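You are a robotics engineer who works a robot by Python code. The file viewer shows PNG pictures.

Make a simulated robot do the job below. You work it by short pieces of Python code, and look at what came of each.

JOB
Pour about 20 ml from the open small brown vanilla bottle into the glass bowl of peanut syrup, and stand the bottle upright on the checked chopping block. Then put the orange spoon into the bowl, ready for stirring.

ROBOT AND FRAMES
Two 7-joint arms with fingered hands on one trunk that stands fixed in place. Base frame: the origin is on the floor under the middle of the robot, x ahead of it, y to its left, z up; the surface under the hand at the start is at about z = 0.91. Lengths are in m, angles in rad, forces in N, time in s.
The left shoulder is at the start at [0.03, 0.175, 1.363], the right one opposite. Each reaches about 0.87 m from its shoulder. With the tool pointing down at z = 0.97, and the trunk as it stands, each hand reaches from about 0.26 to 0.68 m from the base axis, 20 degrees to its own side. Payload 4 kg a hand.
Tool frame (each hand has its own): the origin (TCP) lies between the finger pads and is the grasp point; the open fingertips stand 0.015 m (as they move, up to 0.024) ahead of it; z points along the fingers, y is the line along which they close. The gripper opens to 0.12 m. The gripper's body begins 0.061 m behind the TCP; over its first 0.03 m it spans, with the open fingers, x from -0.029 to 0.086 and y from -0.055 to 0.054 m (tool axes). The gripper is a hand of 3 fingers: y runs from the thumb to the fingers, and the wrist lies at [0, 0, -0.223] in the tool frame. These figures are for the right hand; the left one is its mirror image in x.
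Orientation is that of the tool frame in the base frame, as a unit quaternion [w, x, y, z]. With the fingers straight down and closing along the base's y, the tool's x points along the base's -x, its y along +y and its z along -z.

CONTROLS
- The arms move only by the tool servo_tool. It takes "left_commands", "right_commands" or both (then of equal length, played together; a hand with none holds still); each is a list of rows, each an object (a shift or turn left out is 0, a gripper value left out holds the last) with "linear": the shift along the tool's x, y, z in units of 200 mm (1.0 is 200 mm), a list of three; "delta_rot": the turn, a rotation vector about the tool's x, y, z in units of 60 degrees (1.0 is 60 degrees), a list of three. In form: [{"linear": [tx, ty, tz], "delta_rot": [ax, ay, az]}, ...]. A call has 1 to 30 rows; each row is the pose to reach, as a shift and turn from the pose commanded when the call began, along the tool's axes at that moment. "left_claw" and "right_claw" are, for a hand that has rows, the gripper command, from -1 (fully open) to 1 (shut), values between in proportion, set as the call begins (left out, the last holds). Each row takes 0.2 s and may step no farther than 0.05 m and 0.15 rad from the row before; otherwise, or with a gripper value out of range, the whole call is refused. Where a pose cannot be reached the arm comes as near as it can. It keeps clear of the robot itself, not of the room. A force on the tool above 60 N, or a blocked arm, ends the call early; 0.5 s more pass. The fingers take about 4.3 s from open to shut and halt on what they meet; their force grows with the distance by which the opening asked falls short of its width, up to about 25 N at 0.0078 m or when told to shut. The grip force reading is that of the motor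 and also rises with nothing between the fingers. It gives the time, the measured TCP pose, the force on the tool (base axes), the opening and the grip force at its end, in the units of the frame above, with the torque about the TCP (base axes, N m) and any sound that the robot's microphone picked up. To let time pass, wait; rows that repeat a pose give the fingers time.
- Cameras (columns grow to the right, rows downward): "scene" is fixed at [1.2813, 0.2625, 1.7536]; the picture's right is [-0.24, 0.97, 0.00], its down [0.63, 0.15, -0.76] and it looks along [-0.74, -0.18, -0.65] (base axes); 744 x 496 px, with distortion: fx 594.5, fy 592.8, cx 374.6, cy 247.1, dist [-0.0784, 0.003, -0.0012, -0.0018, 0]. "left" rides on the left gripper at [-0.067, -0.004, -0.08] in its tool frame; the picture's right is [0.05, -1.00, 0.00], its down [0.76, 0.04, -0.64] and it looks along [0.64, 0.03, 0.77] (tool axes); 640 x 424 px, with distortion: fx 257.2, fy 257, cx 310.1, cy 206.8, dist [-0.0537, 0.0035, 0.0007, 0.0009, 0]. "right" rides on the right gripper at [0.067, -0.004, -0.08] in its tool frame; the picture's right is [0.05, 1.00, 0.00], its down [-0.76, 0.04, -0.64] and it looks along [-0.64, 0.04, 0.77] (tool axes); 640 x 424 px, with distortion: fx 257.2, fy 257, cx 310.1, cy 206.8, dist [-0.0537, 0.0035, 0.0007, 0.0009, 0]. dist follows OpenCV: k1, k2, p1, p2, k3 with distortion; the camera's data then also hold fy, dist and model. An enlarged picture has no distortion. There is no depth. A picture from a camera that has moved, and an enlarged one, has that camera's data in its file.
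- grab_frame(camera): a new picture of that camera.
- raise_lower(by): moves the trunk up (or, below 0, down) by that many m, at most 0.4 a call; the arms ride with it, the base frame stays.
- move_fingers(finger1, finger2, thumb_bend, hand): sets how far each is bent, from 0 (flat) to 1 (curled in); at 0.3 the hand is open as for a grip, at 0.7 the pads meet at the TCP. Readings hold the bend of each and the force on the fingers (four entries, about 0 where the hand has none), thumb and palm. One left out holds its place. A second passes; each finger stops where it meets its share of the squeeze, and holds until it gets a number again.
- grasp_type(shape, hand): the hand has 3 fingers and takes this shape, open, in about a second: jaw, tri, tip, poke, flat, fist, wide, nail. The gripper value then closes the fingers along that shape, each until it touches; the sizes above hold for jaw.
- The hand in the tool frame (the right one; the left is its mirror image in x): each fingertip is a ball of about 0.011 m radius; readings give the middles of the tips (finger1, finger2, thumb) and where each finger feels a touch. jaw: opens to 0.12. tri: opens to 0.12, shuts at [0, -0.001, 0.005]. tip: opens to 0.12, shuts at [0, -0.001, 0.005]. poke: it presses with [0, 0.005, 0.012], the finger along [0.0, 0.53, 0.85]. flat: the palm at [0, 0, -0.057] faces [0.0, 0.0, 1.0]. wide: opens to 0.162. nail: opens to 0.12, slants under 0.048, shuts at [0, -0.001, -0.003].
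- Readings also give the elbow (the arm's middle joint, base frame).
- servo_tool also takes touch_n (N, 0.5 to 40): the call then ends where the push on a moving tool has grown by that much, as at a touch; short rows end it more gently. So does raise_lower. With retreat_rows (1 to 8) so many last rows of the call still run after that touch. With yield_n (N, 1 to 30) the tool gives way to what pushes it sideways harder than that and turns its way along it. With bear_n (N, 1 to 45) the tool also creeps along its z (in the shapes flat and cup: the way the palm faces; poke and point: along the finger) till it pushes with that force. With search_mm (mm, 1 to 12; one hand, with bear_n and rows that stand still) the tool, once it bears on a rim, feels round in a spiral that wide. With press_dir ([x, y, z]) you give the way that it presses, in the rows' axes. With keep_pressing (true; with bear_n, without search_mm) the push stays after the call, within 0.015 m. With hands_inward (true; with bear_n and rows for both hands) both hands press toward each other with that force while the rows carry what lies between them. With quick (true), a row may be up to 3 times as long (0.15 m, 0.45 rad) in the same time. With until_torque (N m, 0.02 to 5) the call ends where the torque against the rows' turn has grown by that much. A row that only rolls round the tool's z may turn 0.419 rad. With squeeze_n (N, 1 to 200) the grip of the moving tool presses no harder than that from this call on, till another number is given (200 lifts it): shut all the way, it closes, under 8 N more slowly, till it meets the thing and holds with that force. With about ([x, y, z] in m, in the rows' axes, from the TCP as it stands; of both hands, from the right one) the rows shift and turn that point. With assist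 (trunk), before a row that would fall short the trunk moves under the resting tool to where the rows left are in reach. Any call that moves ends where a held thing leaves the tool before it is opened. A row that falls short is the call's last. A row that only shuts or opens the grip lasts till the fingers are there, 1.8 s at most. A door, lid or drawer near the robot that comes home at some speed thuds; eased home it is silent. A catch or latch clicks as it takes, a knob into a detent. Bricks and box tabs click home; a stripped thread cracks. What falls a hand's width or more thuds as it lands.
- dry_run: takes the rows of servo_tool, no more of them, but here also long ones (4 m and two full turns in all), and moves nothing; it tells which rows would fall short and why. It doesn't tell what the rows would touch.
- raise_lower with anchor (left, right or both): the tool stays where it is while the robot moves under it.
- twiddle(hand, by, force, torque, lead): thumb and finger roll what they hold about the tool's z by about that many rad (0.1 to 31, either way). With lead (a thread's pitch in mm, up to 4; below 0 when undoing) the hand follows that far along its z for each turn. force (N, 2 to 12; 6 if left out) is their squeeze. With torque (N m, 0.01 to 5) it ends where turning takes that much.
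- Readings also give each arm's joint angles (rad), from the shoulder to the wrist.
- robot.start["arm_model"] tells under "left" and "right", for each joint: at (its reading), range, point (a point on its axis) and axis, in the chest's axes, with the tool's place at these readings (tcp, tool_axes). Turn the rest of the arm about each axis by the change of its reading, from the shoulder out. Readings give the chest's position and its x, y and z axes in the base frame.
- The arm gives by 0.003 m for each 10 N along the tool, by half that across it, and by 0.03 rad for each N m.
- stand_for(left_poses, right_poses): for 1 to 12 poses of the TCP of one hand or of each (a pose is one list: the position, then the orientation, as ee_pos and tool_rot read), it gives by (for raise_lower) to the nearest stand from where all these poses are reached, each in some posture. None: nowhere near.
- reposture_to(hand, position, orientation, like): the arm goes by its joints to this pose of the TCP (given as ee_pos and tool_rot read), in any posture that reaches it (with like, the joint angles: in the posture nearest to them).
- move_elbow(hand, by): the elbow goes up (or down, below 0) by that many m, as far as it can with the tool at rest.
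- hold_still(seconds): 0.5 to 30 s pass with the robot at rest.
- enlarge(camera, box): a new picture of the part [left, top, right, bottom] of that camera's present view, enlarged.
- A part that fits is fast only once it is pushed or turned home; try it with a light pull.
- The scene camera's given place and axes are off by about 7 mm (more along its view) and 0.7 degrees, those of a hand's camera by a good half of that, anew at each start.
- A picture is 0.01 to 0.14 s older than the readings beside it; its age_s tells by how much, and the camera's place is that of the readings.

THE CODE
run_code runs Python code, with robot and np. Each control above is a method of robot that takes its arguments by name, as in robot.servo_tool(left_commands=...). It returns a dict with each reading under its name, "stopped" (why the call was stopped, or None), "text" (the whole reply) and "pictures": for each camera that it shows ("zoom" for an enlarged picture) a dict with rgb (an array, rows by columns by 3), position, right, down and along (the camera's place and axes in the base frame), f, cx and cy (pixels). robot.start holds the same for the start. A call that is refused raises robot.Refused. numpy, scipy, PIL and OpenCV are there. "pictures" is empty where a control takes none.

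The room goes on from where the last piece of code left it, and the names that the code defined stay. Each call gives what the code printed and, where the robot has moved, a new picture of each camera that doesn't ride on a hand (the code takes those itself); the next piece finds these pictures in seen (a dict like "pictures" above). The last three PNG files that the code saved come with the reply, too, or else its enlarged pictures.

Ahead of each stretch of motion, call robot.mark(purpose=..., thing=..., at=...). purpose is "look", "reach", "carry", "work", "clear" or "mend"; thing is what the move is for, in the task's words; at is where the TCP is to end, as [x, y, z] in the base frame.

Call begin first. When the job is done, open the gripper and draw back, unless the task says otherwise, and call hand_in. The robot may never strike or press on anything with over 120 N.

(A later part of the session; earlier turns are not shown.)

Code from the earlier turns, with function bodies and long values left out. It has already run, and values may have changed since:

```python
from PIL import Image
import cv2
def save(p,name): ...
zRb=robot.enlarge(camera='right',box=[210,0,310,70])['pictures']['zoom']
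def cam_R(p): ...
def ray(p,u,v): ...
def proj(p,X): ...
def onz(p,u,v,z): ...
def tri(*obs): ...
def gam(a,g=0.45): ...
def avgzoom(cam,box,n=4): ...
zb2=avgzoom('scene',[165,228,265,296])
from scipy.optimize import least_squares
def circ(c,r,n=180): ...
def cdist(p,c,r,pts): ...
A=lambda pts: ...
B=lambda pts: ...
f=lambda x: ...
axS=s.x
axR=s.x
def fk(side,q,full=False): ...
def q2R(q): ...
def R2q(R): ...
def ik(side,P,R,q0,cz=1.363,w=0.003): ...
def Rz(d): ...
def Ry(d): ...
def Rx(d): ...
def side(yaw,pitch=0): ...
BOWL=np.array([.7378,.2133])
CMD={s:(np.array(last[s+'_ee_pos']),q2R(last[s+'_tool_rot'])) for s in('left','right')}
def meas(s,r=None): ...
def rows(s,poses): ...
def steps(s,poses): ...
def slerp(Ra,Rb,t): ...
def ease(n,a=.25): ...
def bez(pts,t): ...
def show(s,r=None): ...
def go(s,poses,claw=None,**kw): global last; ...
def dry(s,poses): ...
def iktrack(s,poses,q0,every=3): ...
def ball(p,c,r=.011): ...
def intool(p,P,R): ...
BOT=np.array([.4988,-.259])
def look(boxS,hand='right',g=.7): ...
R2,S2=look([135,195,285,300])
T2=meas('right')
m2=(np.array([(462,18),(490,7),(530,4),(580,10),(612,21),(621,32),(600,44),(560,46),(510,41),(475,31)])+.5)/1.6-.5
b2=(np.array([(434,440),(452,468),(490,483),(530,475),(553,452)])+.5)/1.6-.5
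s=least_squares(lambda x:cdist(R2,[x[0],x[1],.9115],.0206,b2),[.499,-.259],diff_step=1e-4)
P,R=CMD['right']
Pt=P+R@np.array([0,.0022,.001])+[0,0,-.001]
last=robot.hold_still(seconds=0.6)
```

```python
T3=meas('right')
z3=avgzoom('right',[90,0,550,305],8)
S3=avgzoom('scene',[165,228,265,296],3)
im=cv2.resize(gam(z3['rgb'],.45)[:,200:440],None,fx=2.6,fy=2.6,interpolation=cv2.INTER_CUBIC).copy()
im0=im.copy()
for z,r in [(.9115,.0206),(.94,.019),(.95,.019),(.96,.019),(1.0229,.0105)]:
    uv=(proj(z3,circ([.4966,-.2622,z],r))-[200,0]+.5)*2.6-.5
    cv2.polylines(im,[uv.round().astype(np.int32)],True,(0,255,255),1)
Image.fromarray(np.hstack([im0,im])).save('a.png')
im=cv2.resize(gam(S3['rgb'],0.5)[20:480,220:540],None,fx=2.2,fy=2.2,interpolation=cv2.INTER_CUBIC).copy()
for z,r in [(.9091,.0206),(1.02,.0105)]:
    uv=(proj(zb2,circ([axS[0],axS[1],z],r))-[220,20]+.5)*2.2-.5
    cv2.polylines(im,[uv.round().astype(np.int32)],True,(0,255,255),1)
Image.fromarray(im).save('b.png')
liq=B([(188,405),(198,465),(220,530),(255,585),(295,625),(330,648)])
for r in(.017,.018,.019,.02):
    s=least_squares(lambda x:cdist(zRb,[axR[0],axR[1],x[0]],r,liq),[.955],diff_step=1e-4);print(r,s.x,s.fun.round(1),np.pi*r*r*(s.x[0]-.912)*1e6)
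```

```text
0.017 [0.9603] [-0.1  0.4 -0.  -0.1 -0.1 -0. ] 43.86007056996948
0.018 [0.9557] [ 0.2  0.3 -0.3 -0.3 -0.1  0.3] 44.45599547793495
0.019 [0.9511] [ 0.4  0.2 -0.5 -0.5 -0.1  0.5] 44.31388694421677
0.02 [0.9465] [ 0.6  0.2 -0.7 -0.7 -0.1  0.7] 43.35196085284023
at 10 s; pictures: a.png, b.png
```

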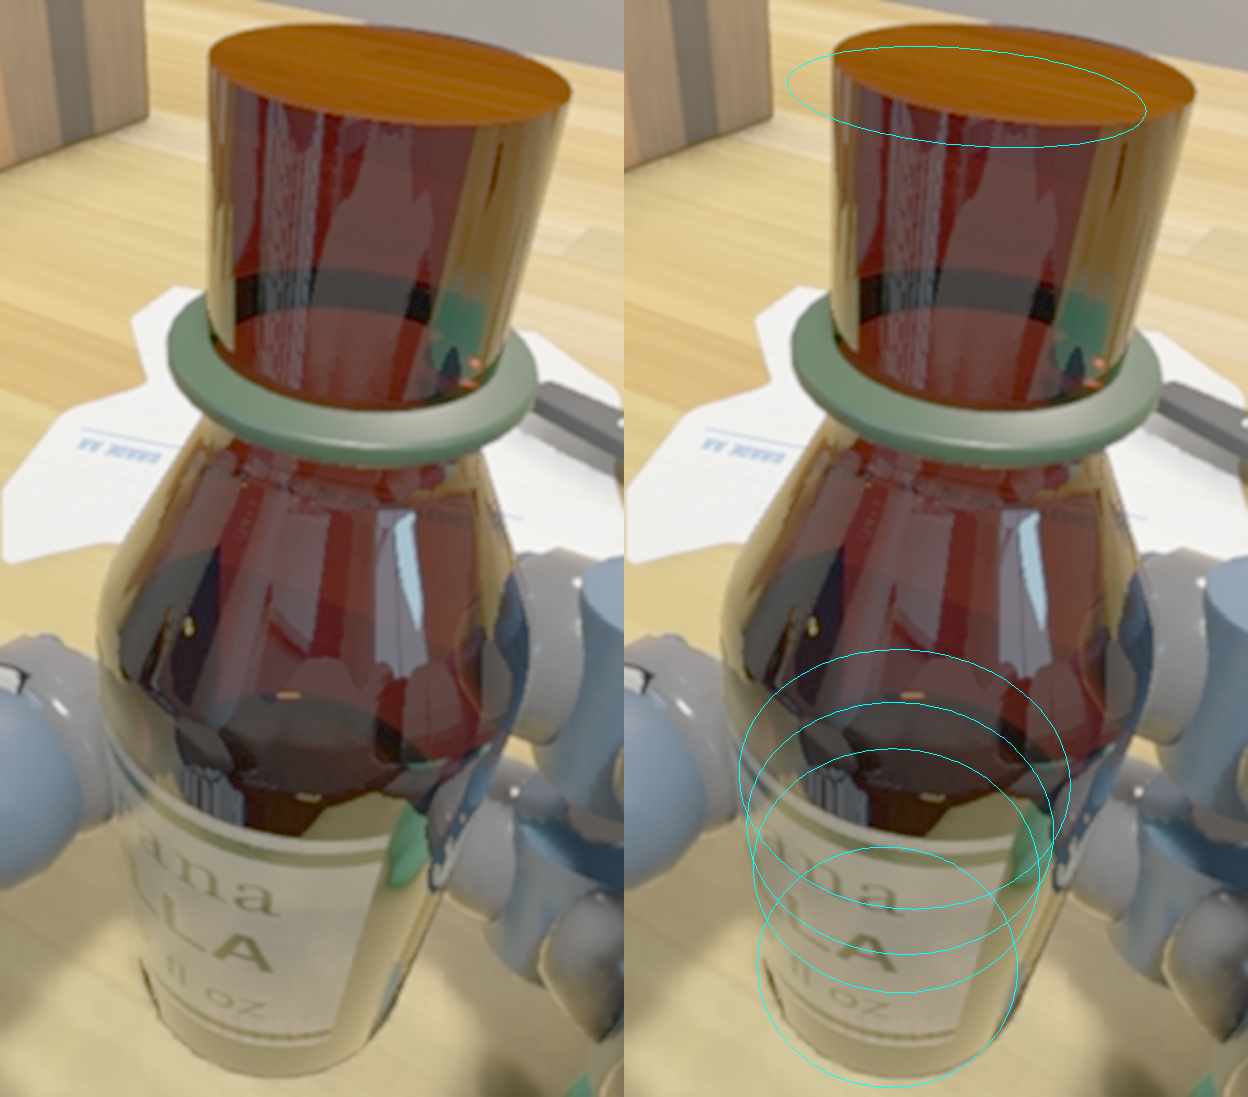

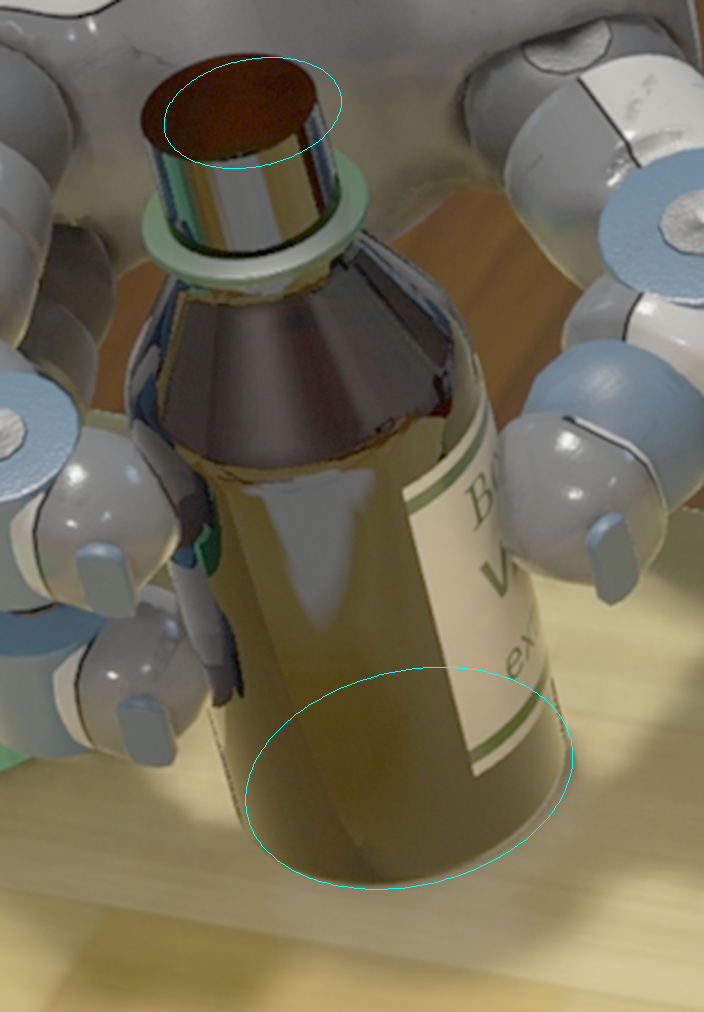

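```python
P3,R3t=T3
print('up in tool',R3t.T@[0,0,1])
ax=R3t.T@np.array([0,0,1.])+[0,.012,0];ax/=np.linalg.norm(ax)
hd=np.array([0,0,1.])-ax[2]*ax;hd/=np.linalg.norm(hd)
Bt=np.array([hd,np.cross(ax,hd),ax]).T;print(Bt)
c_t=np.array([0,0,.001]);H0=.046   # axis point at the TCP; base is H0 below it
def cavity(rb=.019,rn=.009,zb=.002,zs=.068,zn=.090,H=.112,d=.0005):
    g=np.arange(-.021,.021,d)+d/2;z=np.arange(zb,H,d)+d/2
    Y,Z=np.meshgrid(g,z);r=np.interp(Z,[0,zs,zn,H],[rb,rb,rn,rn])
    w=2*np.sqrt(np.clip(r*r-Y*Y,0,None))*d*d*1e6
    def V(th):
        t=np.radians(th);h=Z*np.cos(t)-Y*np.sin(t);hl=H*np.cos(t)-rn*np.sin(t)
        return (w*np.clip((hl-h)/d+.5,0,1)).sum()
    return V
Va,Vb,Vc=cavity(),cavity(rn=.0105,rb=.0195),cavity(rn=.019)
for th in range(70,94,2):print(th,round(Va(th),1),round(Vb(th),1),round(Vc(th),1))
PSI,BETA=30,25
LIP=np.array([.733,.198])
def pourR(th,psi=PSI,beta=BETA):return Rz(psi)@Rx(-th)@Rz(beta)@Bt.T
def pourP(th,z):
    R=pourR(th);lip=R@(c_t+.066*ax)+Rz(PSI)@Rx(-th)@[0,.0105,0]
    return np.array([LIP[0]-lip[0],LIP[1]-lip[1],z]),R
spheres=[([0,-.029,.002],.013),([0,-.04,-.015],.013),([0,-.052,-.028],.016),([0,-.04,-.055],.015),([0,-.03,-.08],.03),([0,0,-.09],.035),([0,0,-.14],.04),([0,0,-.22],.055),([-.047,0,-.08],.012),([-.047,0,-.1],.012),([.075,0,-.085],.02),([-.015,.029,.004],.013),([-.018,.05,-.025],.016)]+[(c_t+ax*h,.023) for h in(-.036,-.01,.015)]+[(c_t+ax*.06,.014)]
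rimpts=np.vstack([circ([*BOWL,z],r,120) for z,r in((1.1,.102),(1.08,.098),(1.06,.095))])
def clr(P,R,sp=spheres):return min(np.linalg.norm(rimpts-(P+R@np.array(c)),axis=1).min()-r-.004 for c,r in sp)
for th,z in((60,1.165),(72,1.158),(80,1.156),(88,1.156)):print(th,pourP(th,z)[0],clr(*pourP(th,z)))
CMD['right']=meas('right');Pa,Ra=CMD['right']
Pe,Re=pourP(70,1.16)
sm=lambda t:(lambda u:u*u*(3-2*u))(np.clip(t,0,1))
path2=[]
for i,t in enumerate(ease(30,.25)):
    u=(i+1)/30
    Pp=bez([Pa,Pa+[0,0,.17],[.62,-.06,1.21],Pe+[-.03,-.06,.02],Pe],t)
    Rr=pourR(70*sm((u-.5)/.5),PSI,BETA*sm((u-.1)/.6))
    Rr=Rr@slerp(pourR(0,PSI,0).T@Ra,np.eye(3),sm(u/.5))
    path2.append((Pp,Rr))
print([round(clr(*p),3) for p in path2[15:]])
iktrack('right',path2+[pourP(88,1.156)],last['right_joint angles'])
dry('right',path2);dry('right',path2[1::2]+[pourP(92,1.156)])
```

```text
up in tool [ 0.9844 -0.0007 -0.1762]
[[ 0.1762  0.0114  0.9843]
 [ 0.002  -0.9999  0.0113]
 [ 0.9844  0.     -0.1762]]
70 80.9 83.1 65.6
72 77.7 79.1 58.5
74 73.5 74.1 50.8
76 68.1 67.6 42.9
78 61.5 60.4 34.9
80 54.3 52.7 27.3
82 46.8 44.9 20.0
84 39.2 37.1 13.3
86 31.7 29.5 7.4
88 24.5 22.3 2.7
90 17.7 15.5 0.0
92 11.6 9.5 0.0
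60 [0.7635 0.1435 1.165 ] 0.019655114780917738
72 [0.7652 0.1404 1.158 ] 0.010334705077044416
80 [0.7656 0.1398 1.156 ] 0.0050786463284415925
88 [0.7653 0.1403 1.156 ] 0.0025597776108590604
[np.float64(0.156), np.float64(0.131), np.float64(0.107), np.float64(0.086), np.float64(0.066), np.float64(0.05), np.float64(0.037), np.float64(0.028), np.float64(0.023), np.float64(0.02), np.float64(0.017), np.float64(0.015), np.float64(0.014), np.float64(0.013), np.float64(0.013)]
0 [ 0.499 -0.26   0.958] [ 0.94  1.41  0.13  1.59  1.72  1.08 -1.75] 0.0 wrist [ 0.31 -0.37  1.  ] elb [ 0.23 -0.43  1.29]
3 [ 0.5   -0.258  0.987] [ 0.93  1.32  0.14  1.69  1.74  1.07 -1.78] 0.0 wrist [ 0.31 -0.37  1.03] elb [ 0.23 -0.44  1.32]
6 [ 0.513 -0.238  1.044] [ 0.88  1.18  0.18  1.82  1.77  1.02 -1.77] 0.0 wrist [ 0.33 -0.36  1.08] elb [ 0.24 -0.44  1.37]
9 [ 0.544 -0.188  1.104] [ 0.77  1.06  0.25  1.89  1.81  0.92 -1.72] 0.0 wrist [ 0.37 -0.32  1.14] elb [ 0.26 -0.41  1.42]
12 [ 0.588 -0.123  1.145] [ 0.62  1.04  0.31  1.81  1.81  0.81 -1.61] 0.0 wrist [ 0.43 -0.28  1.18] elb [ 0.28 -0.38  1.44]
15 [ 0.636 -0.051  1.169] [ 0.45  1.1   0.34  1.62  1.73  0.7  -1.44] 0.0 wrist [ 0.5  -0.22  1.21] elb [ 0.32 -0.33  1.43]
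18 [0.684 0.019 1.177] [ 0.24  1.18  0.32  1.39  1.68  0.54 -1.42] 0.0 wrist [ 0.55 -0.15  1.23] elb [ 0.34 -0.27  1.43]
21 [0.726 0.079 1.174] [ 0.04  1.27  0.28  1.17  1.74  0.32 -1.63] 0.0 wrist [ 0.58 -0.07  1.26] elb [ 0.36 -0.2   1.42]
24 [0.753 0.12  1.166] [-0.2   1.36  0.05  0.97  2.07  0.21 -1.97] 0.0001 wrist [ 0.59 -0.    1.26] elb [ 0.36 -0.12  1.42]
27 [0.764 0.138 1.161] [-0.41  1.45 -0.29  0.88  2.38  0.2  -2.14] 0.0 wrist [0.59 0.04 1.26] elb [ 0.34 -0.06  1.41]
30 [0.765 0.14  1.156] [-0.67  1.62 -0.85  0.88  2.8   0.22 -2.27] 0.0001 wrist [0.58 0.07 1.25] elb [0.31 0.01 1.39]
(np.float64(0.030196946849459918), 0.12199205053198924) every row is in reach
right fingertips at the last pose, as now bent (base frame): [[0.778, 0.154, 1.187], [0.789, 0.127, 1.18], [0.753, 0.142, 1.136]]
(np.float64(0.06025683923106839), 0.3839724354387525) every row is in reach
right fingertips at the last pose, as now bent (base frame): [[0.774, 0.162, 1.179], [0.785, 0.135, 1.184], [0.758, 0.134, 1.13]]
at 10 s; pictures: scene
```

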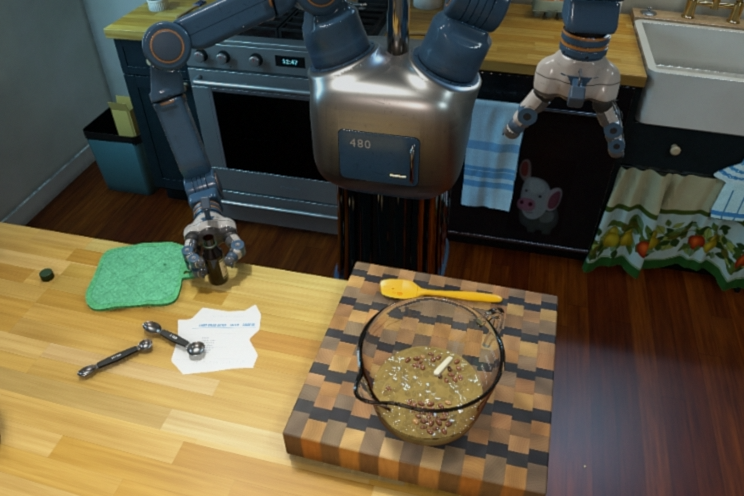

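```python
def pourR(th,psi=None,beta=None):return Rz(PSI if psi is None else psi)@Rx(-th)@Rz(BETA if beta is None else beta)@Bt.T
LIP=np.array([.728,.200])
for PSI in(10,20,30,45):
  for BETA in(25,35,45):
    P,R=pourP(88,1.158);q,e=ik('right',P,R,[-0.1,1.3,.2,1.0,2.2,.6,-2.4])
    print(PSI,BETA,P,round(clr(P,R),4),q.round(2),round(e,4))
```

```text
10 25 [0.7386 0.1347 1.158 ] 0.0043 [-0.89  1.76 -1.14  0.92  2.59 -0.12 -1.52] 0.0002
10 35 [0.7387 0.1347 1.158 ] 0.0118 [-0.65  1.53 -0.48  0.8   2.09 -0.4  -1.71] 0.0001
10 45 [0.7388 0.1347 1.158 ] 0.021 [-0.49  1.57 -0.08  0.52  2.17 -0.68 -2.2 ] 0.0002
20 25 [0.7498 0.1375 1.158 ] 0.0044 [-0.84  1.74 -1.14  0.95  2.83  0.11 -1.87] 0.0002
20 35 [0.7499 0.1375 1.158 ] 0.0119 [-0.62  1.51 -0.51  0.83  2.19 -0.2  -1.92] 0.0001
20 45 [0.75   0.1376 1.158 ] 0.021 [-0.42  1.54  0.01  0.54  2.19 -0.57 -2.44] 0.0002
30 25 [0.7603 0.1423 1.158 ] 0.0048 [-0.69  1.61 -0.85  0.92  2.83  0.23 -2.3 ] 0.0003
30 35 [0.7604 0.1423 1.158 ] 0.012 [-0.46  1.48 -0.26  0.78  2.16 -0.13 -2.25] 0.0001
30 45 [0.7605 0.1423 1.158 ] 0.0211 [-0.34  1.59  0.21  0.42  2.25 -0.55 -2.82] 0.0005
45 25 [0.7742 0.1526 1.158 ] 0.0057 [-0.26  1.53  0.03  0.69  1.81  0.12 -2.34] 0.0004
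45 35 [0.7742 0.1526 1.158 ] 0.0125 [-0.08  1.62  0.86  0.62  1.63 -0.38 -2.97] 0.0081
45 45 [0.7743 0.1527 1.158 ] 0.0212 [-0.11  1.61  0.91  0.61  1.59 -0.58 -2.97] 0.027
at 10 s; pictures: none, as the robot has not moved
```

```python
PSI,BETA=30,24
Pa,Ra=CMD['right']
Pe,Re=pourP(60,1.168)
path2=[]
for i,t in enumerate(ease(28,.25)):
    u=(i+1)/28
    Pp=bez([Pa,Pa+[0,0,.17],[.62,-.06,1.21],Pe+[-.03,-.06,.02],Pe],t)
    Rr=pourR(60*sm((u-.5)/.5),PSI,BETA*sm((u-.1)/.6))
    Rr=Rr@slerp(pourR(0,PSI,0).T@Ra,np.eye(3),sm(u/.5))
    path2.append((Pp,Rr))
print(min(clr(*p) for p in path2),steps('right',path2))
robot.mark(purpose='carry',thing='small brown vanilla bottle',at=[float(v) for v in Pe])
go('right',path2)
def tilt():
    P,R=meas('right');return np.degrees(np.arccos((R@ax)[2]))
print(tilt())
R4,S4=look([290,230,560,440],g=.55)
```

```text
0.02129397736471522 (np.float64(0.032529248407871005), 0.11143647410692657)
t 16.6 stopped None {'ee_pos': [0.7608, 0.1433, 1.1691], 'tool_rot': [0.136, 0.573, 0.623, 0.515], 'force': [-1.2, 0.8, -1.4], 'wrist_torque': [0.0, 0.0, 0.03], 'opening': 0.0369, 'grasp_force': 18.7, 'shape': 'jaw', 'bend': [0.59, 0.58, 0.58], 'finger forces': [7.4, 7.1, 0.0, 0.0, 15.5, 0.0], 'fingertips': [[0.0145, 0.0287, 0.0034], [-0.0144, 0.0277, 0.0036], [0.0001, -0.0288, 0.0026]], 'touch': [[0.0152, 0.0203, 0.0025], [-0.0158, 0.0197, 0.0034], [-0.0005, -0.0202, 0.0033]], 'joint angles': [-0.37, 1.415, -0.192, 0.909, 2.384, 0.213, -2.14], 'elbow': [0.3432, -0.0723, 1.4173]} {"right joints allow a turn about the tool's z of": [5.934, -2.269], 'trunk travel left (down, up)': [-0.425, 0.115], 'chest position': [0.0011, -0.0006, 1.363]}
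 err [ 0.0024 -0.0022  0.0011] [ 0.0285 -0.1464 -0.4012]
60.04814453293313
at 17 s; pictures: scene, a.png, b.png
```

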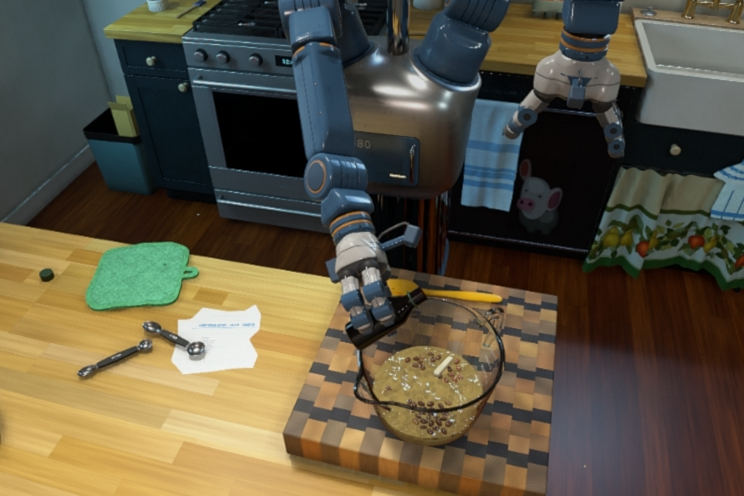

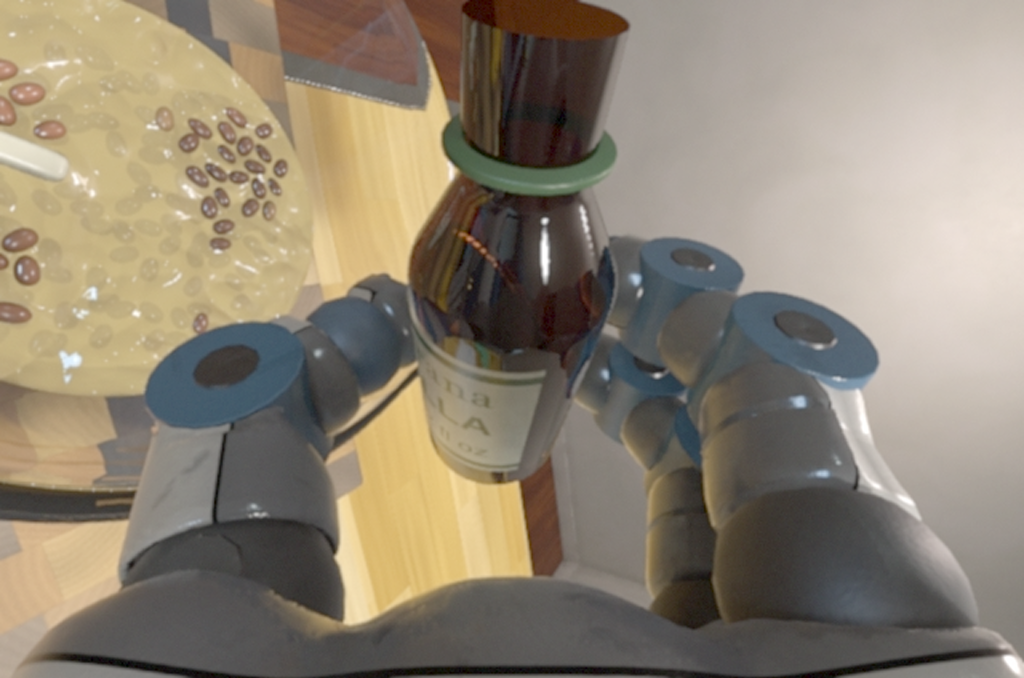

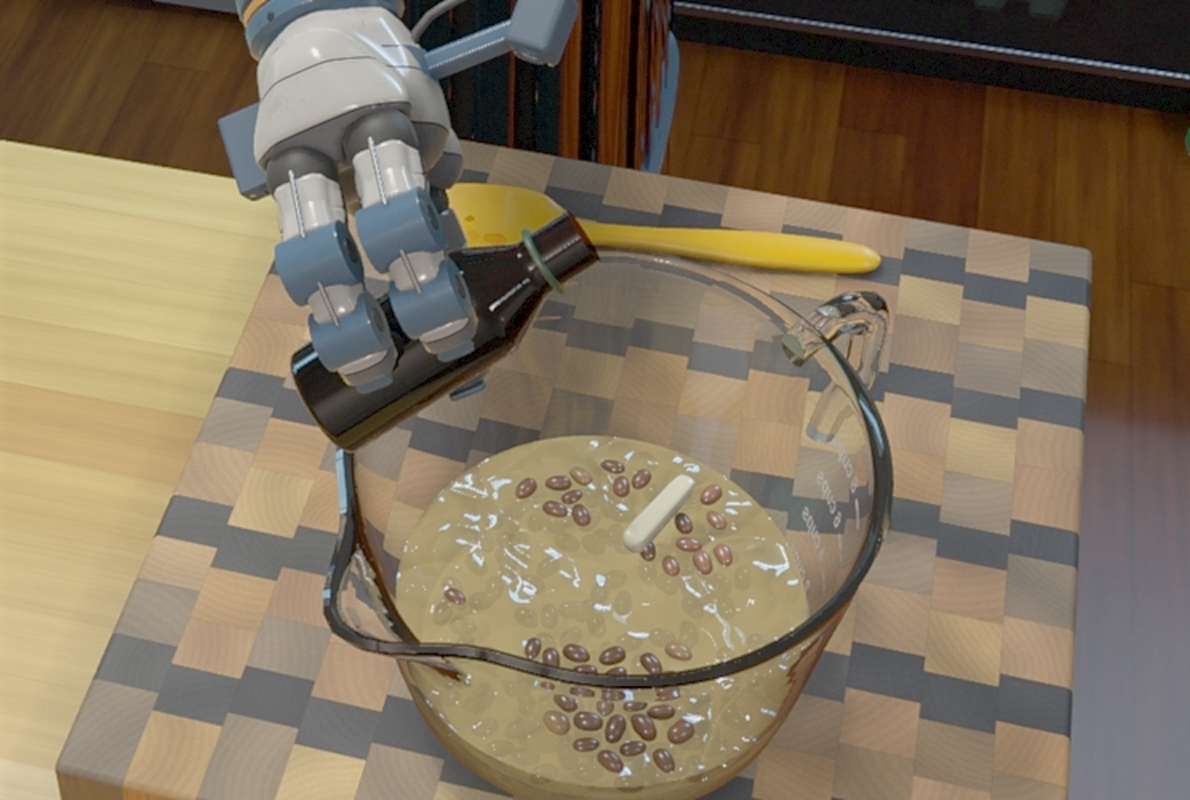

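```python
T4=meas('right')
z4=avgzoom('right',[90,0,550,305],8)
def crop(z,g=.42):return cv2.resize(gam(z['rgb'],g)[:,200:440],None,fx=2.6,fy=2.6,interpolation=cv2.INTER_CUBIC).copy()
C=lambda pts:(np.array(pts,float)+.5)/2.6-.5+[200,0]
Ci=lambda uv:((uv-[200,0]+.5)*2.6-.5).round().astype(np.int32)
zt=intool(z3,*T3)
mo=C([(209,55),(240,32),(310,23),(400,28),(490,48),(550,70),(571,92),(540,116),(450,125),(350,115),(260,91)])
ba=C([(142,990),(165,1040),(215,1070),(275,1078),(335,1064),(380,1030)])
def tcirc(c,a,r,n=1440):
    e1=np.cross(a,[0,0,1.]);e1/=np.linalg.norm(e1);e2=np.cross(a,e1);t=np.linspace(0,2*np.pi,n)
    return c+r*(np.outer(np.cos(t),e1)+np.outer(np.sin(t),e2))
def sd(uv,pts):
    out=[]
    for q in pts:
        i=np.linalg.norm(uv[1:-1]-q,axis=1).argmin()+1;t=uv[i+1]-uv[i-1];t/=np.linalg.norm(t);out.append(np.array([t[1],-t[0]])@(q-uv[i]))
    return np.array(out)
def axv(x):a=np.array([1,x[3],x[4]]);return a/np.linalg.norm(a)
def fitb(mo,ba):
    f=lambda x:np.r_[sd(proj(zt,tcirc(x[:3],axv(x),.0105)),mo),sd(proj(zt,tcirc(x[:3]-.111*axv(x),axv(x),.0204)),ba)]
    s=least_squares(f,[.065,.003,-.012,.012,-.18],diff_step=1e-3);print(s.x,axv(s.x),s.fun.round(1));return s.x
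xb=fitb(mo,ba)
def surf(vol,Rt,rb=.019,rn=.009,zb=.002,zs=.068,zn=.090,H=.112):
    a=axv(xb);base=xb[:3]-H*a;up=Rt.T@[0,0,1.];ct=up@a;e=-(up-ct*a);st=np.linalg.norm(e);e/=st;e2=np.cross(a,e)
    d=.0004;g=np.arange(-.021,.021,d)+d/2;z=np.arange(zb,H,d)+d/2
    Y,Z=np.meshgrid(g,z);r=np.interp(Z,[0,zs,zn,H],[rb,rb,rn,rn]);w=(2*np.sqrt(np.clip(r*r-Y*Y,0,None))*d*d*1e6).ravel();h=(Z*ct-Y*st).ravel()
    o=h.argsort();hl=np.interp(vol,np.cumsum(w[o]),h[o])
    z=np.linspace(zb,H,3000);y=(z*ct-hl)/st;r=np.interp(z,[0,zs,zn,H],[rb,rb,rn,rn]);ok=abs(y)<r;z,y,r=z[ok],y[ok],r[ok];x=np.sqrt(r*r-y*y)
    return np.vstack([base+np.outer(z,a)+np.outer(y,e)+np.outer(x,e2),(base+np.outer(z,a)+np.outer(y,e)-np.outer(x,e2))[::-1]])
def over(z,vols,name='a.png',**kw):
    im0=crop(z);im=im0.copy()
    for v,col in zip(vols,[(0,255,255),(255,255,0),(0,255,0)]):
        cv2.polylines(im,[Ci(proj(zt,surf(v,meas('right')[1],**kw)))],True,col,1)
    for h,r in((0,.0105),(.111,.0204)):cv2.polylines(im,[Ci(proj(zt,tcirc(xb[:3]-h*axv(xb),axv(xb),r)))],True,(255,0,255),1)
    Image.fromarray(np.hstack([im0,im])).save(name)
over(z4,[39,44,49])
zz=avgzoom('scene',[335,275,455,355],4);Image.fromarray(cv2.resize(gam(zz['rgb'],.42),None,fx=1.5,fy=1.5,interpolation=cv2.INTER_CUBIC)).save('b.png')
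```

```text
[ 0.0666  0.0031 -0.0148  0.0186 -0.1804] [ 0.984   0.0183 -0.1775] [ 0.3  0.3 -0.4 -0.6  0.4 -0.1  0.3  0.3 -0.4 -0.3  0.2  0.2 -1.6  0.1  1.3  0.4 -1.5]
at 17 s; pictures: a.png, b.png
```

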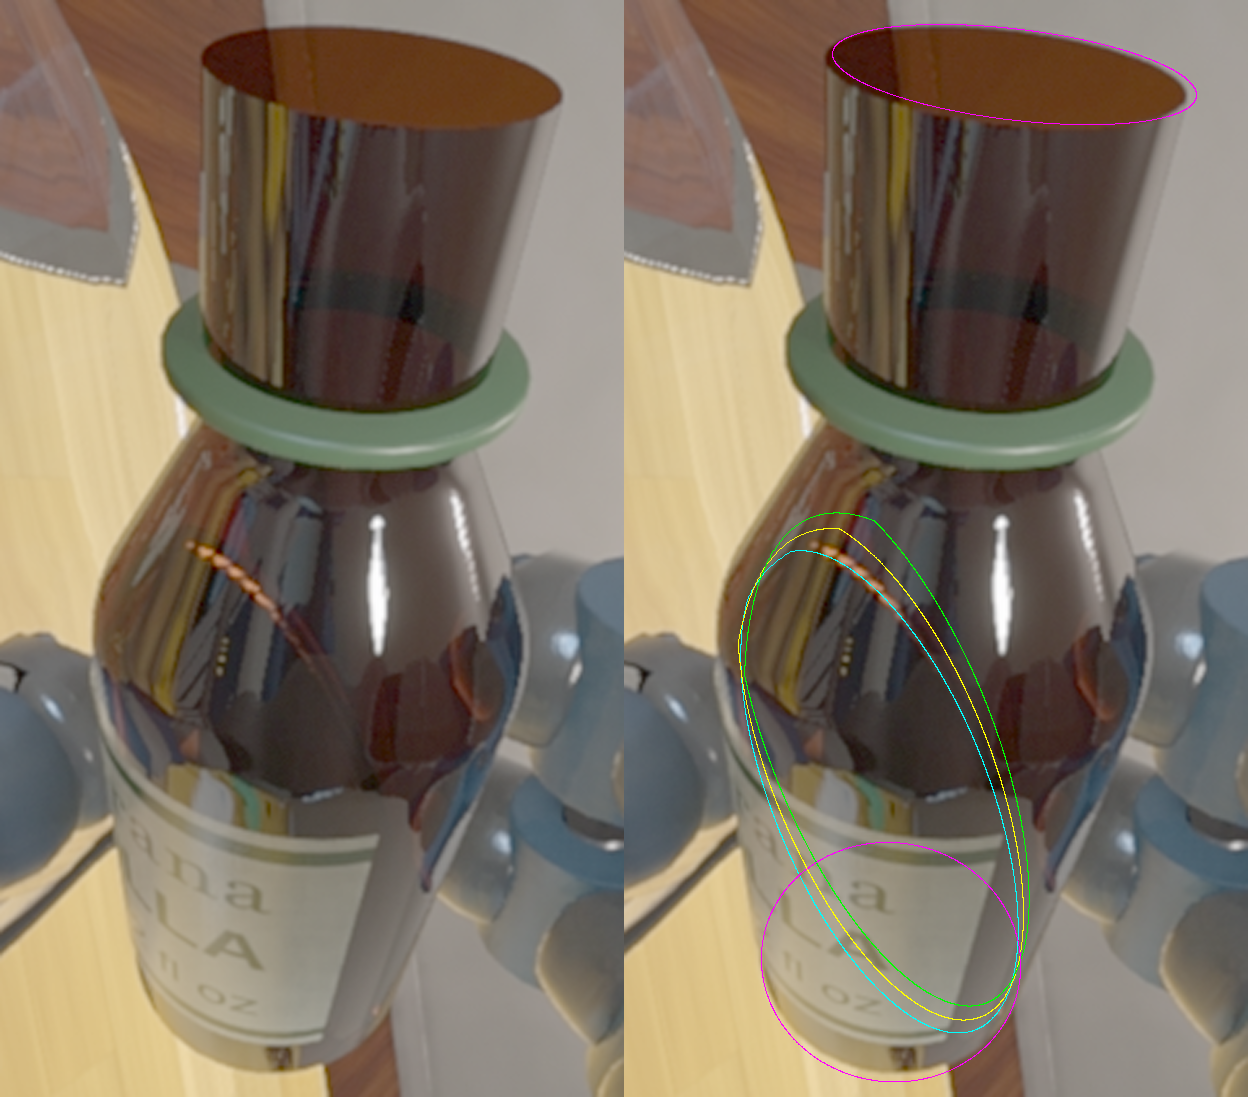

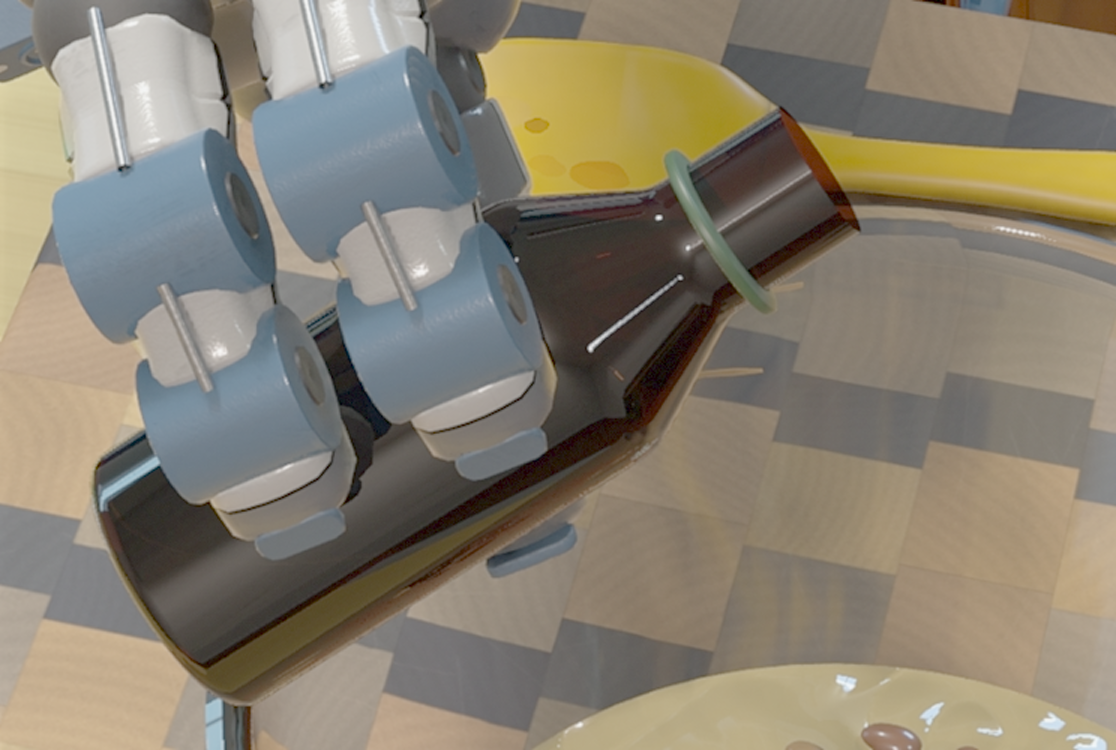

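```python
xb=fitb(mo+np.array([-7.5,3.5])/2.6,ba+np.array([-3,-4])/2.6)
TH=60;ZP=1.168
def pour_to(th,z,n,hold=0):
    global TH,ZP
    ps=[pourP(TH+(th-TH)*t,ZP+(z-ZP)*t) for t in ease(n,.3)]
    go('right',ps+[ps[-1]]*hold);TH,ZP=th,z
    print('tilt',tilt(),'clr',clr(*meas('right')))
robot.mark(purpose='work',thing='small brown vanilla bottle',at=[float(v) for v in pourP(88,1.163)[0]])
pour_to(74,1.164,7)
last=robot.hold_still(seconds=10);print(last['right_mean force'],last['left_mean force'],tilt())
z5=avgzoom('right',[90,0,550,305],6);over(z5,[37,42,47])
def sview(name='b.png',box=[325,275,525,410],n=2):
    zz=avgzoom('scene',box,n);Image.fromarray(cv2.resize(gam(zz['rgb'],.5),None,fx=1.5,fy=1.5,interpolation=cv2.INTER_CUBIC)).save(name);return zz
S5=sview()
```

```text
[ 0.0664  0.0027 -0.0144  0.0194 -0.1828] [ 0.9835  0.0191 -0.1798] [-0.2  0.3 -0.1 -0.2  0.6 -0.1 -0.2  0.3 -0.2 -0.1  0.2  0.1 -1.6  0.2  1.4  0.5 -1.5]
t 18.3 stopped None {'ee_pos': [0.761, 0.1427, 1.1661], 'tool_rot': [0.229, 0.523, 0.667, 0.479], 'force': [-0.3, 0.6, -0.9], 'wrist_torque': [0.0, -0.02, -0.02], 'opening': 0.0369, 'grasp_force': 17.7, 'shape': 'jaw', 'bend': [0.59, 0.58, 0.58], 'finger forces': [8.0, 8.2, 0.0, 0.1, 17.1, 0.0], 'fingertips': [[0.0145, 0.0287, 0.0034], [-0.0144, 0.0277, 0.0036], [0.0001, -0.0288, 0.0026]], 'touch': [[0.0151, 0.0199, 0.0031], [-0.0151, 0.0196, 0.0029], [-0.0004, -0.0201, 0.0028]], 'joint angles': [-0.543, 1.475, -0.525, 0.929, 2.637, 0.246, -2.258], 'elbow': [0.3266, -0.0293, 1.4188]} {"right joints allow a turn about the tool's z of": [5.585, -2.094], 'trunk travel left (down, up)': [-0.425, 0.115], 'chest position': [0.0011, -0.0004, 1.363]}
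 err [0.0006 0.0005 0.0021] [0.0968 0.2588 0.0065]
tilt 73.78684813052035 clr 0.016819562646475782
[0.01, -0.02, -1.11] [-0.03, 0.07, 0.06] 73.82319235873968
at 28 s; pictures: scene, a.png, b.png
```

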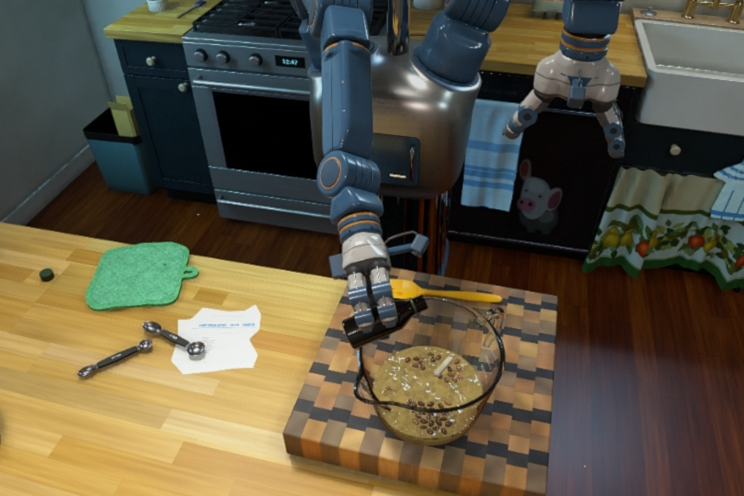

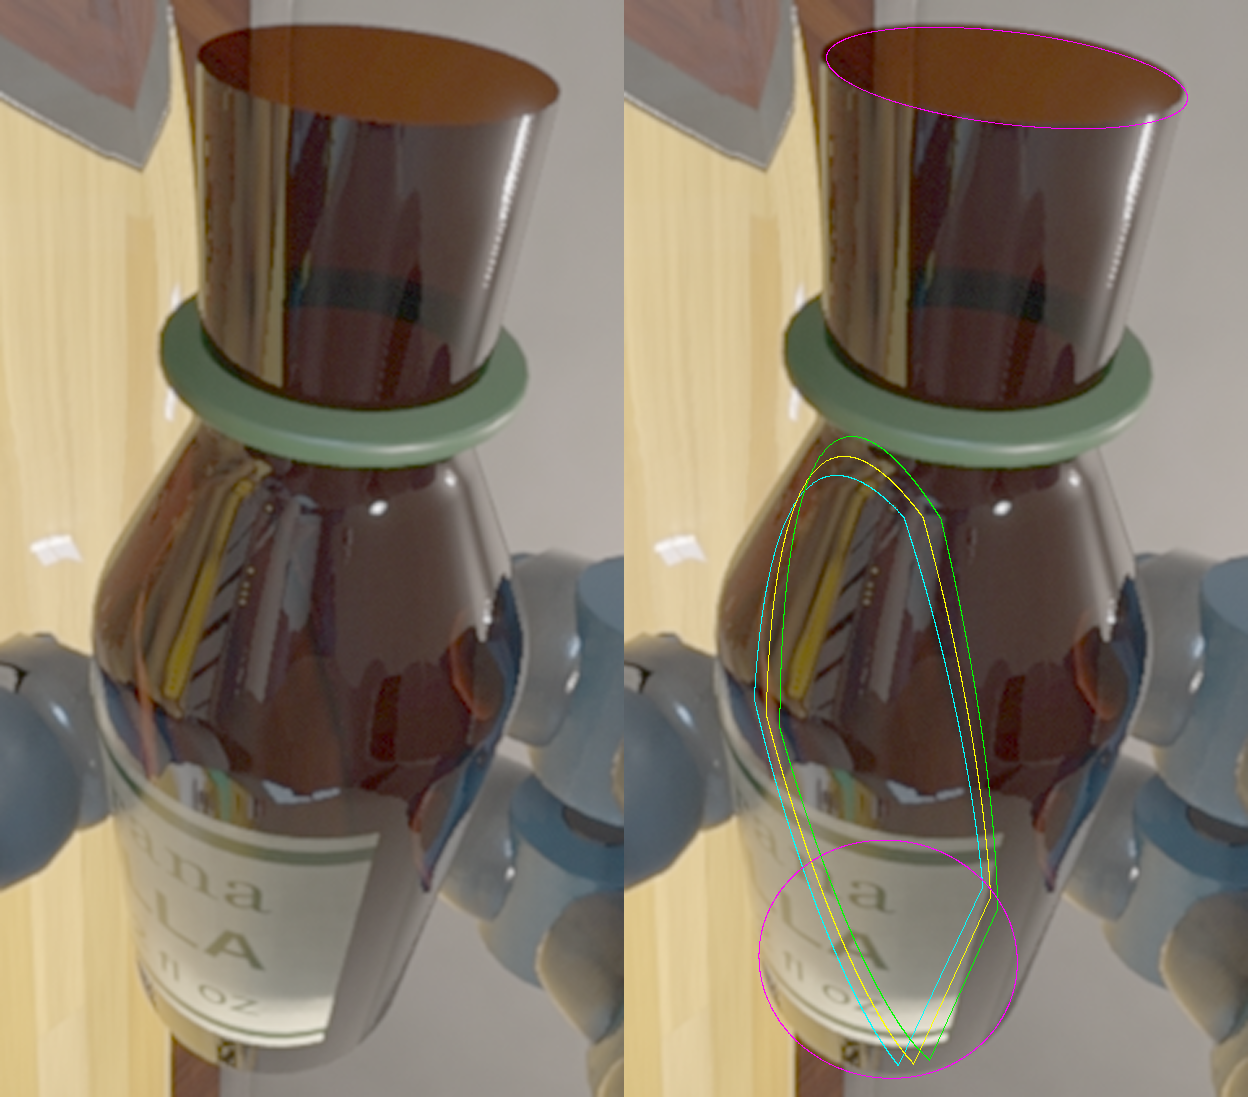

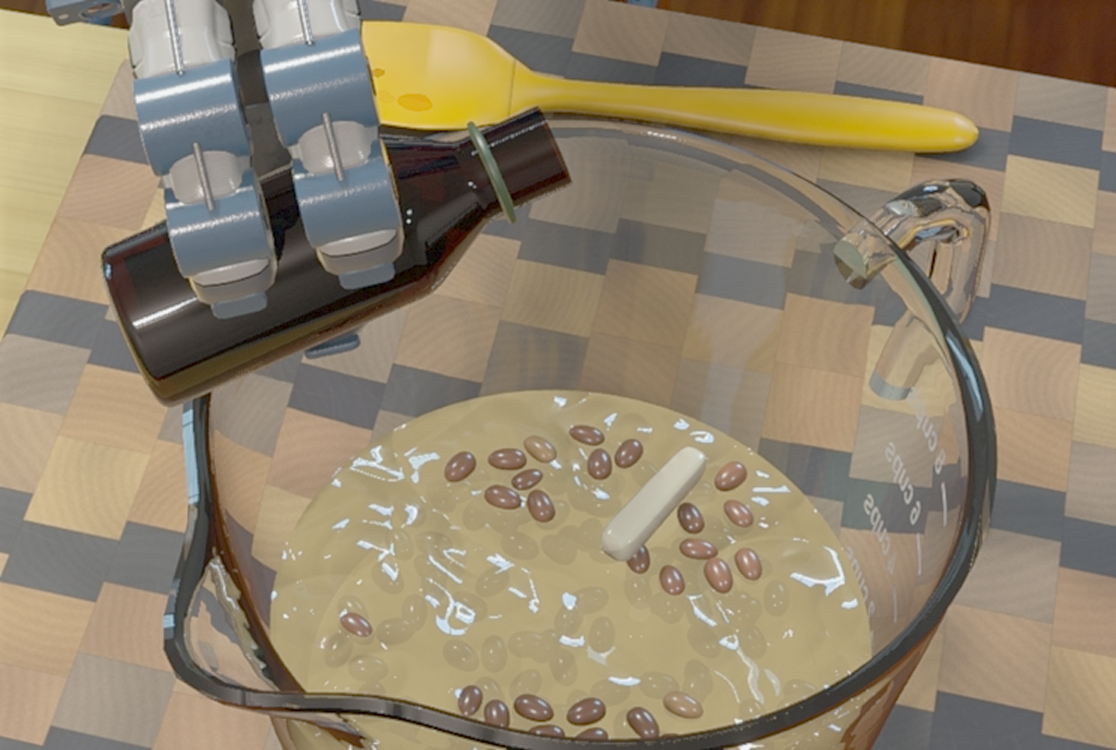

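```python
pour_to(80.2,1.161,6)
S6=sview(n=1)
z6=avgzoom('right',[90,0,550,305],4);over(z6,[33,38,43])
```

```text
t 29.8 stopped None {'ee_pos': [0.7615, 0.1425, 1.1629], 'tool_rot': [0.27, 0.498, 0.682, 0.462], 'force': [0.2, -0.4, -0.9], 'wrist_torque': [0.01, -0.03, -0.04], 'opening': 0.0369, 'grasp_force': 17.9, 'shape': 'jaw', 'bend': [0.59, 0.58, 0.58], 'finger forces': [8.0, 8.1, 0.0, 0.1, 17.2, 0.0], 'fingertips': [[0.0145, 0.0287, 0.0034], [-0.0144, 0.0277, 0.0036], [0.0001, -0.0288, 0.0026]], 'touch': [[0.0148, 0.0199, 0.0023], [-0.0157, 0.0198, 0.0033], [0.0, -0.02, 0.0019]], 'joint angles': [-0.637, 1.543, -0.735, 0.939, 2.712, 0.274, -2.199], 'elbow': [0.3114, -0.0054, 1.4063]} {"right joints allow a turn about the tool's z of": [5.411, -2.094], 'trunk travel left (down, up)': [-0.425, 0.115], 'chest position': [0.0009, -0.0001, 1.3624]}
 err [0.0009 0.0007 0.0019] [0.224  0.2687 0.1041]
tilt 79.87161653863619 clr 0.011610955684482945
at 30 s; pictures: scene, b.png, a.png
```

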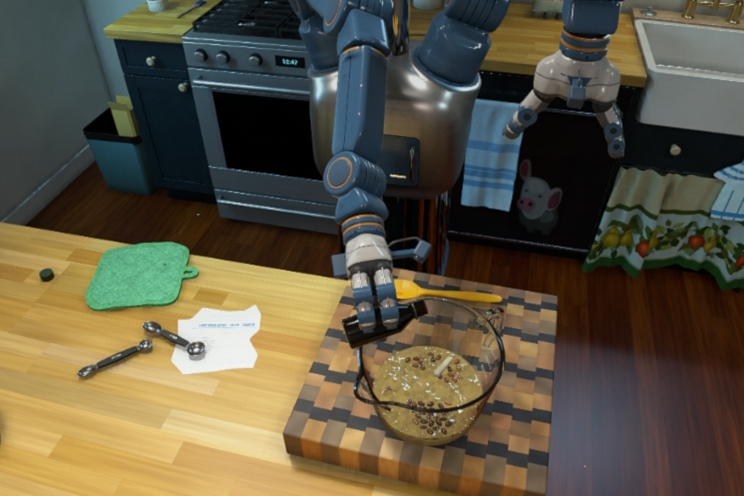

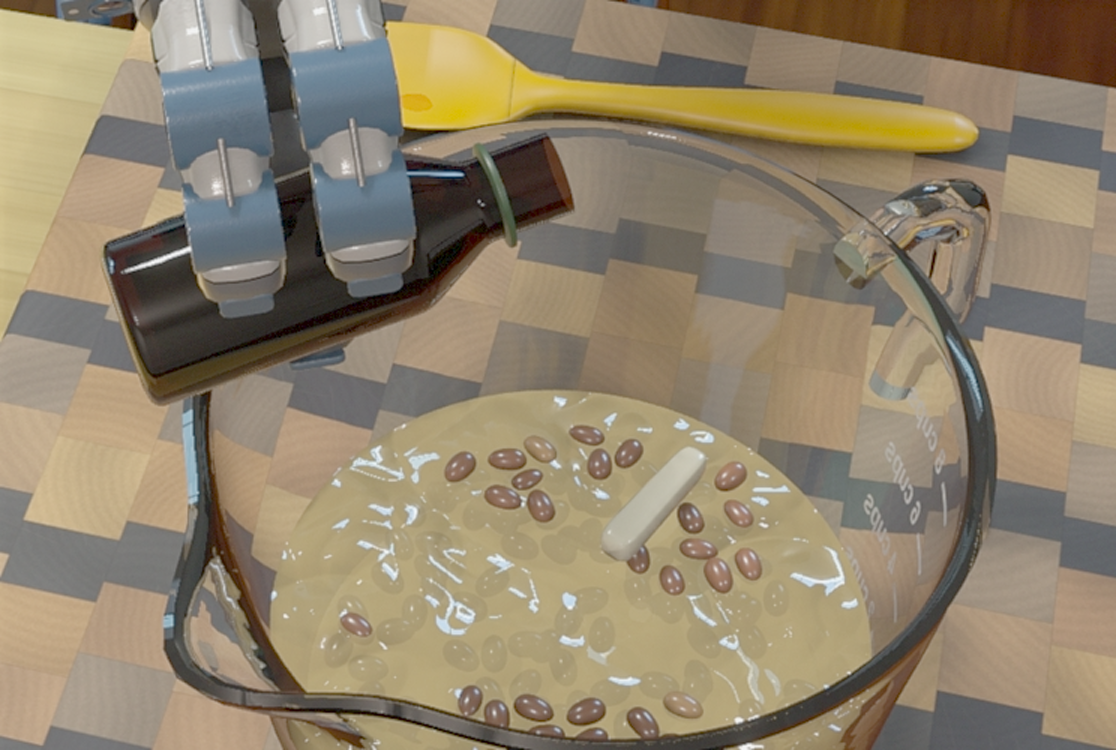

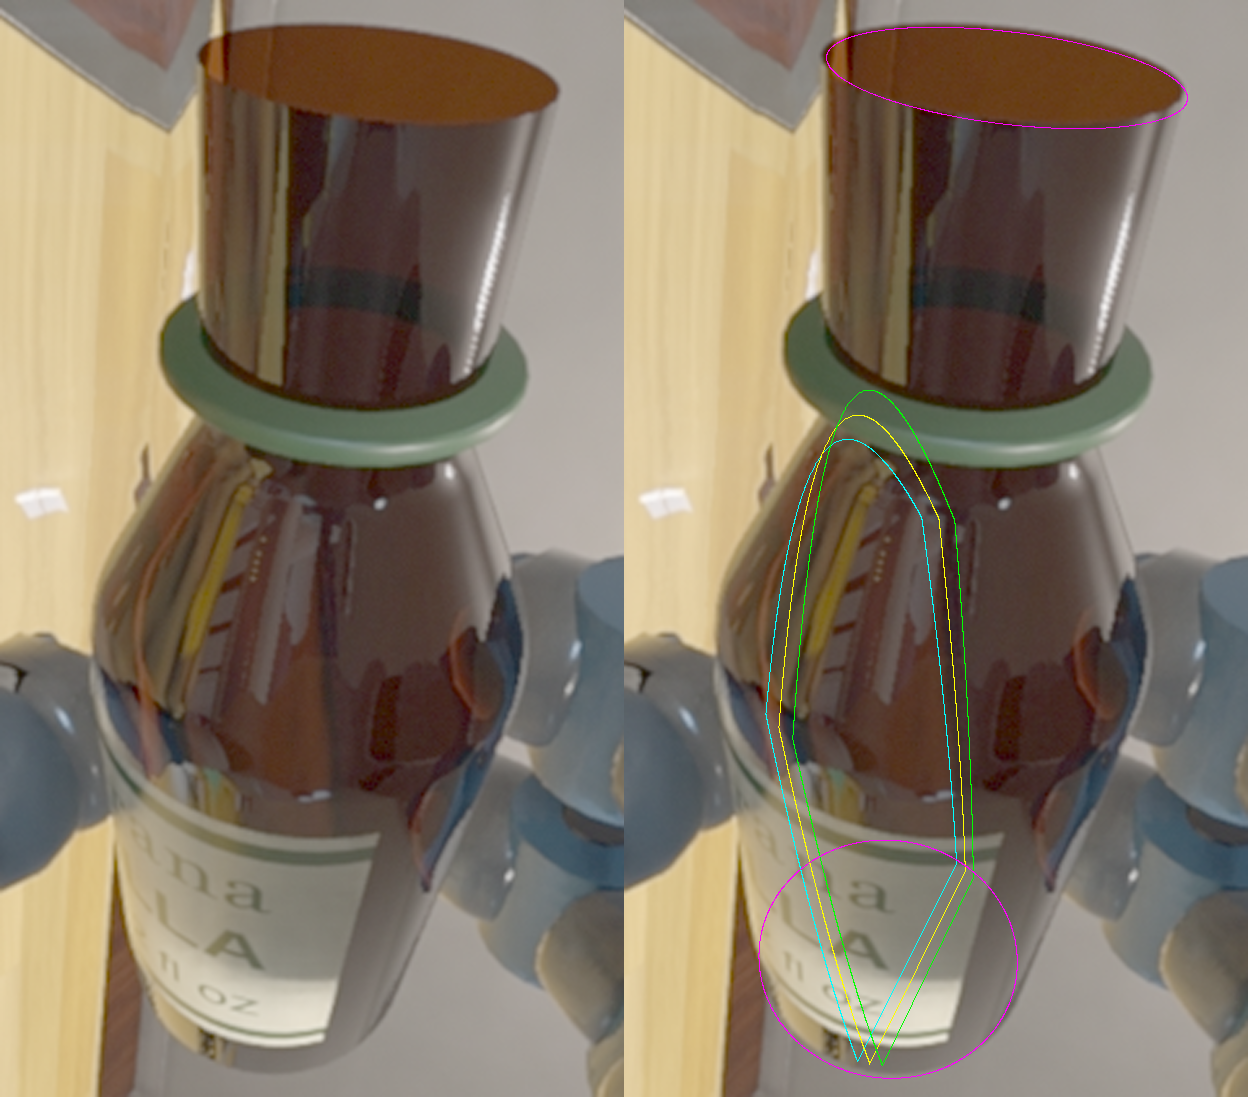

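```python
pour_to(85.2,1.161,6)
S7=sview(n=1)
z7=avgzoom('right',[90,0,550,305],2);over(z7,[33,38,43])
S7b=sview('c.png',n=1)
```

```text
t 32.4 stopped None {'ee_pos': [0.7619, 0.142, 1.1615], 'tool_rot': [0.308, 0.478, 0.691, 0.447], 'force': [0.4, 1.3, -1.6], 'wrist_torque': [0.02, 0.01, 0.02], 'opening': 0.0369, 'grasp_force': 18.3, 'shape': 'jaw', 'bend': [0.59, 0.58, 0.58], 'finger forces': [8.0, 8.1, 0.0, 0.1, 17.2, 0.0], 'fingertips': [[0.0145, 0.0287, 0.0034], [-0.0144, 0.0277, 0.0036], [0.0001, -0.0288, 0.0026]], 'touch': [[0.0155, 0.0197, 0.0032], [-0.0147, 0.019, 0.0031], [0.0005, -0.02, 0.0019]], 'joint angles': [-0.721, 1.628, -0.942, 0.937, 2.738, 0.281, -2.066], 'elbow': [0.2944, 0.0231, 1.3915]} {"right joints allow a turn about the tool's z of": [5.411, -1.92], 'trunk travel left (down, up)': [-0.425, 0.115], 'chest position': [-0.0001, 0.0003, 1.3626]}
 err [0.0014 0.     0.0005] [ 0.1214 -0.1343 -0.2925]
tilt 85.16153597363082 clr 0.008263855146270267
at 33 s; pictures: scene, b.png, a.png, c.png
```

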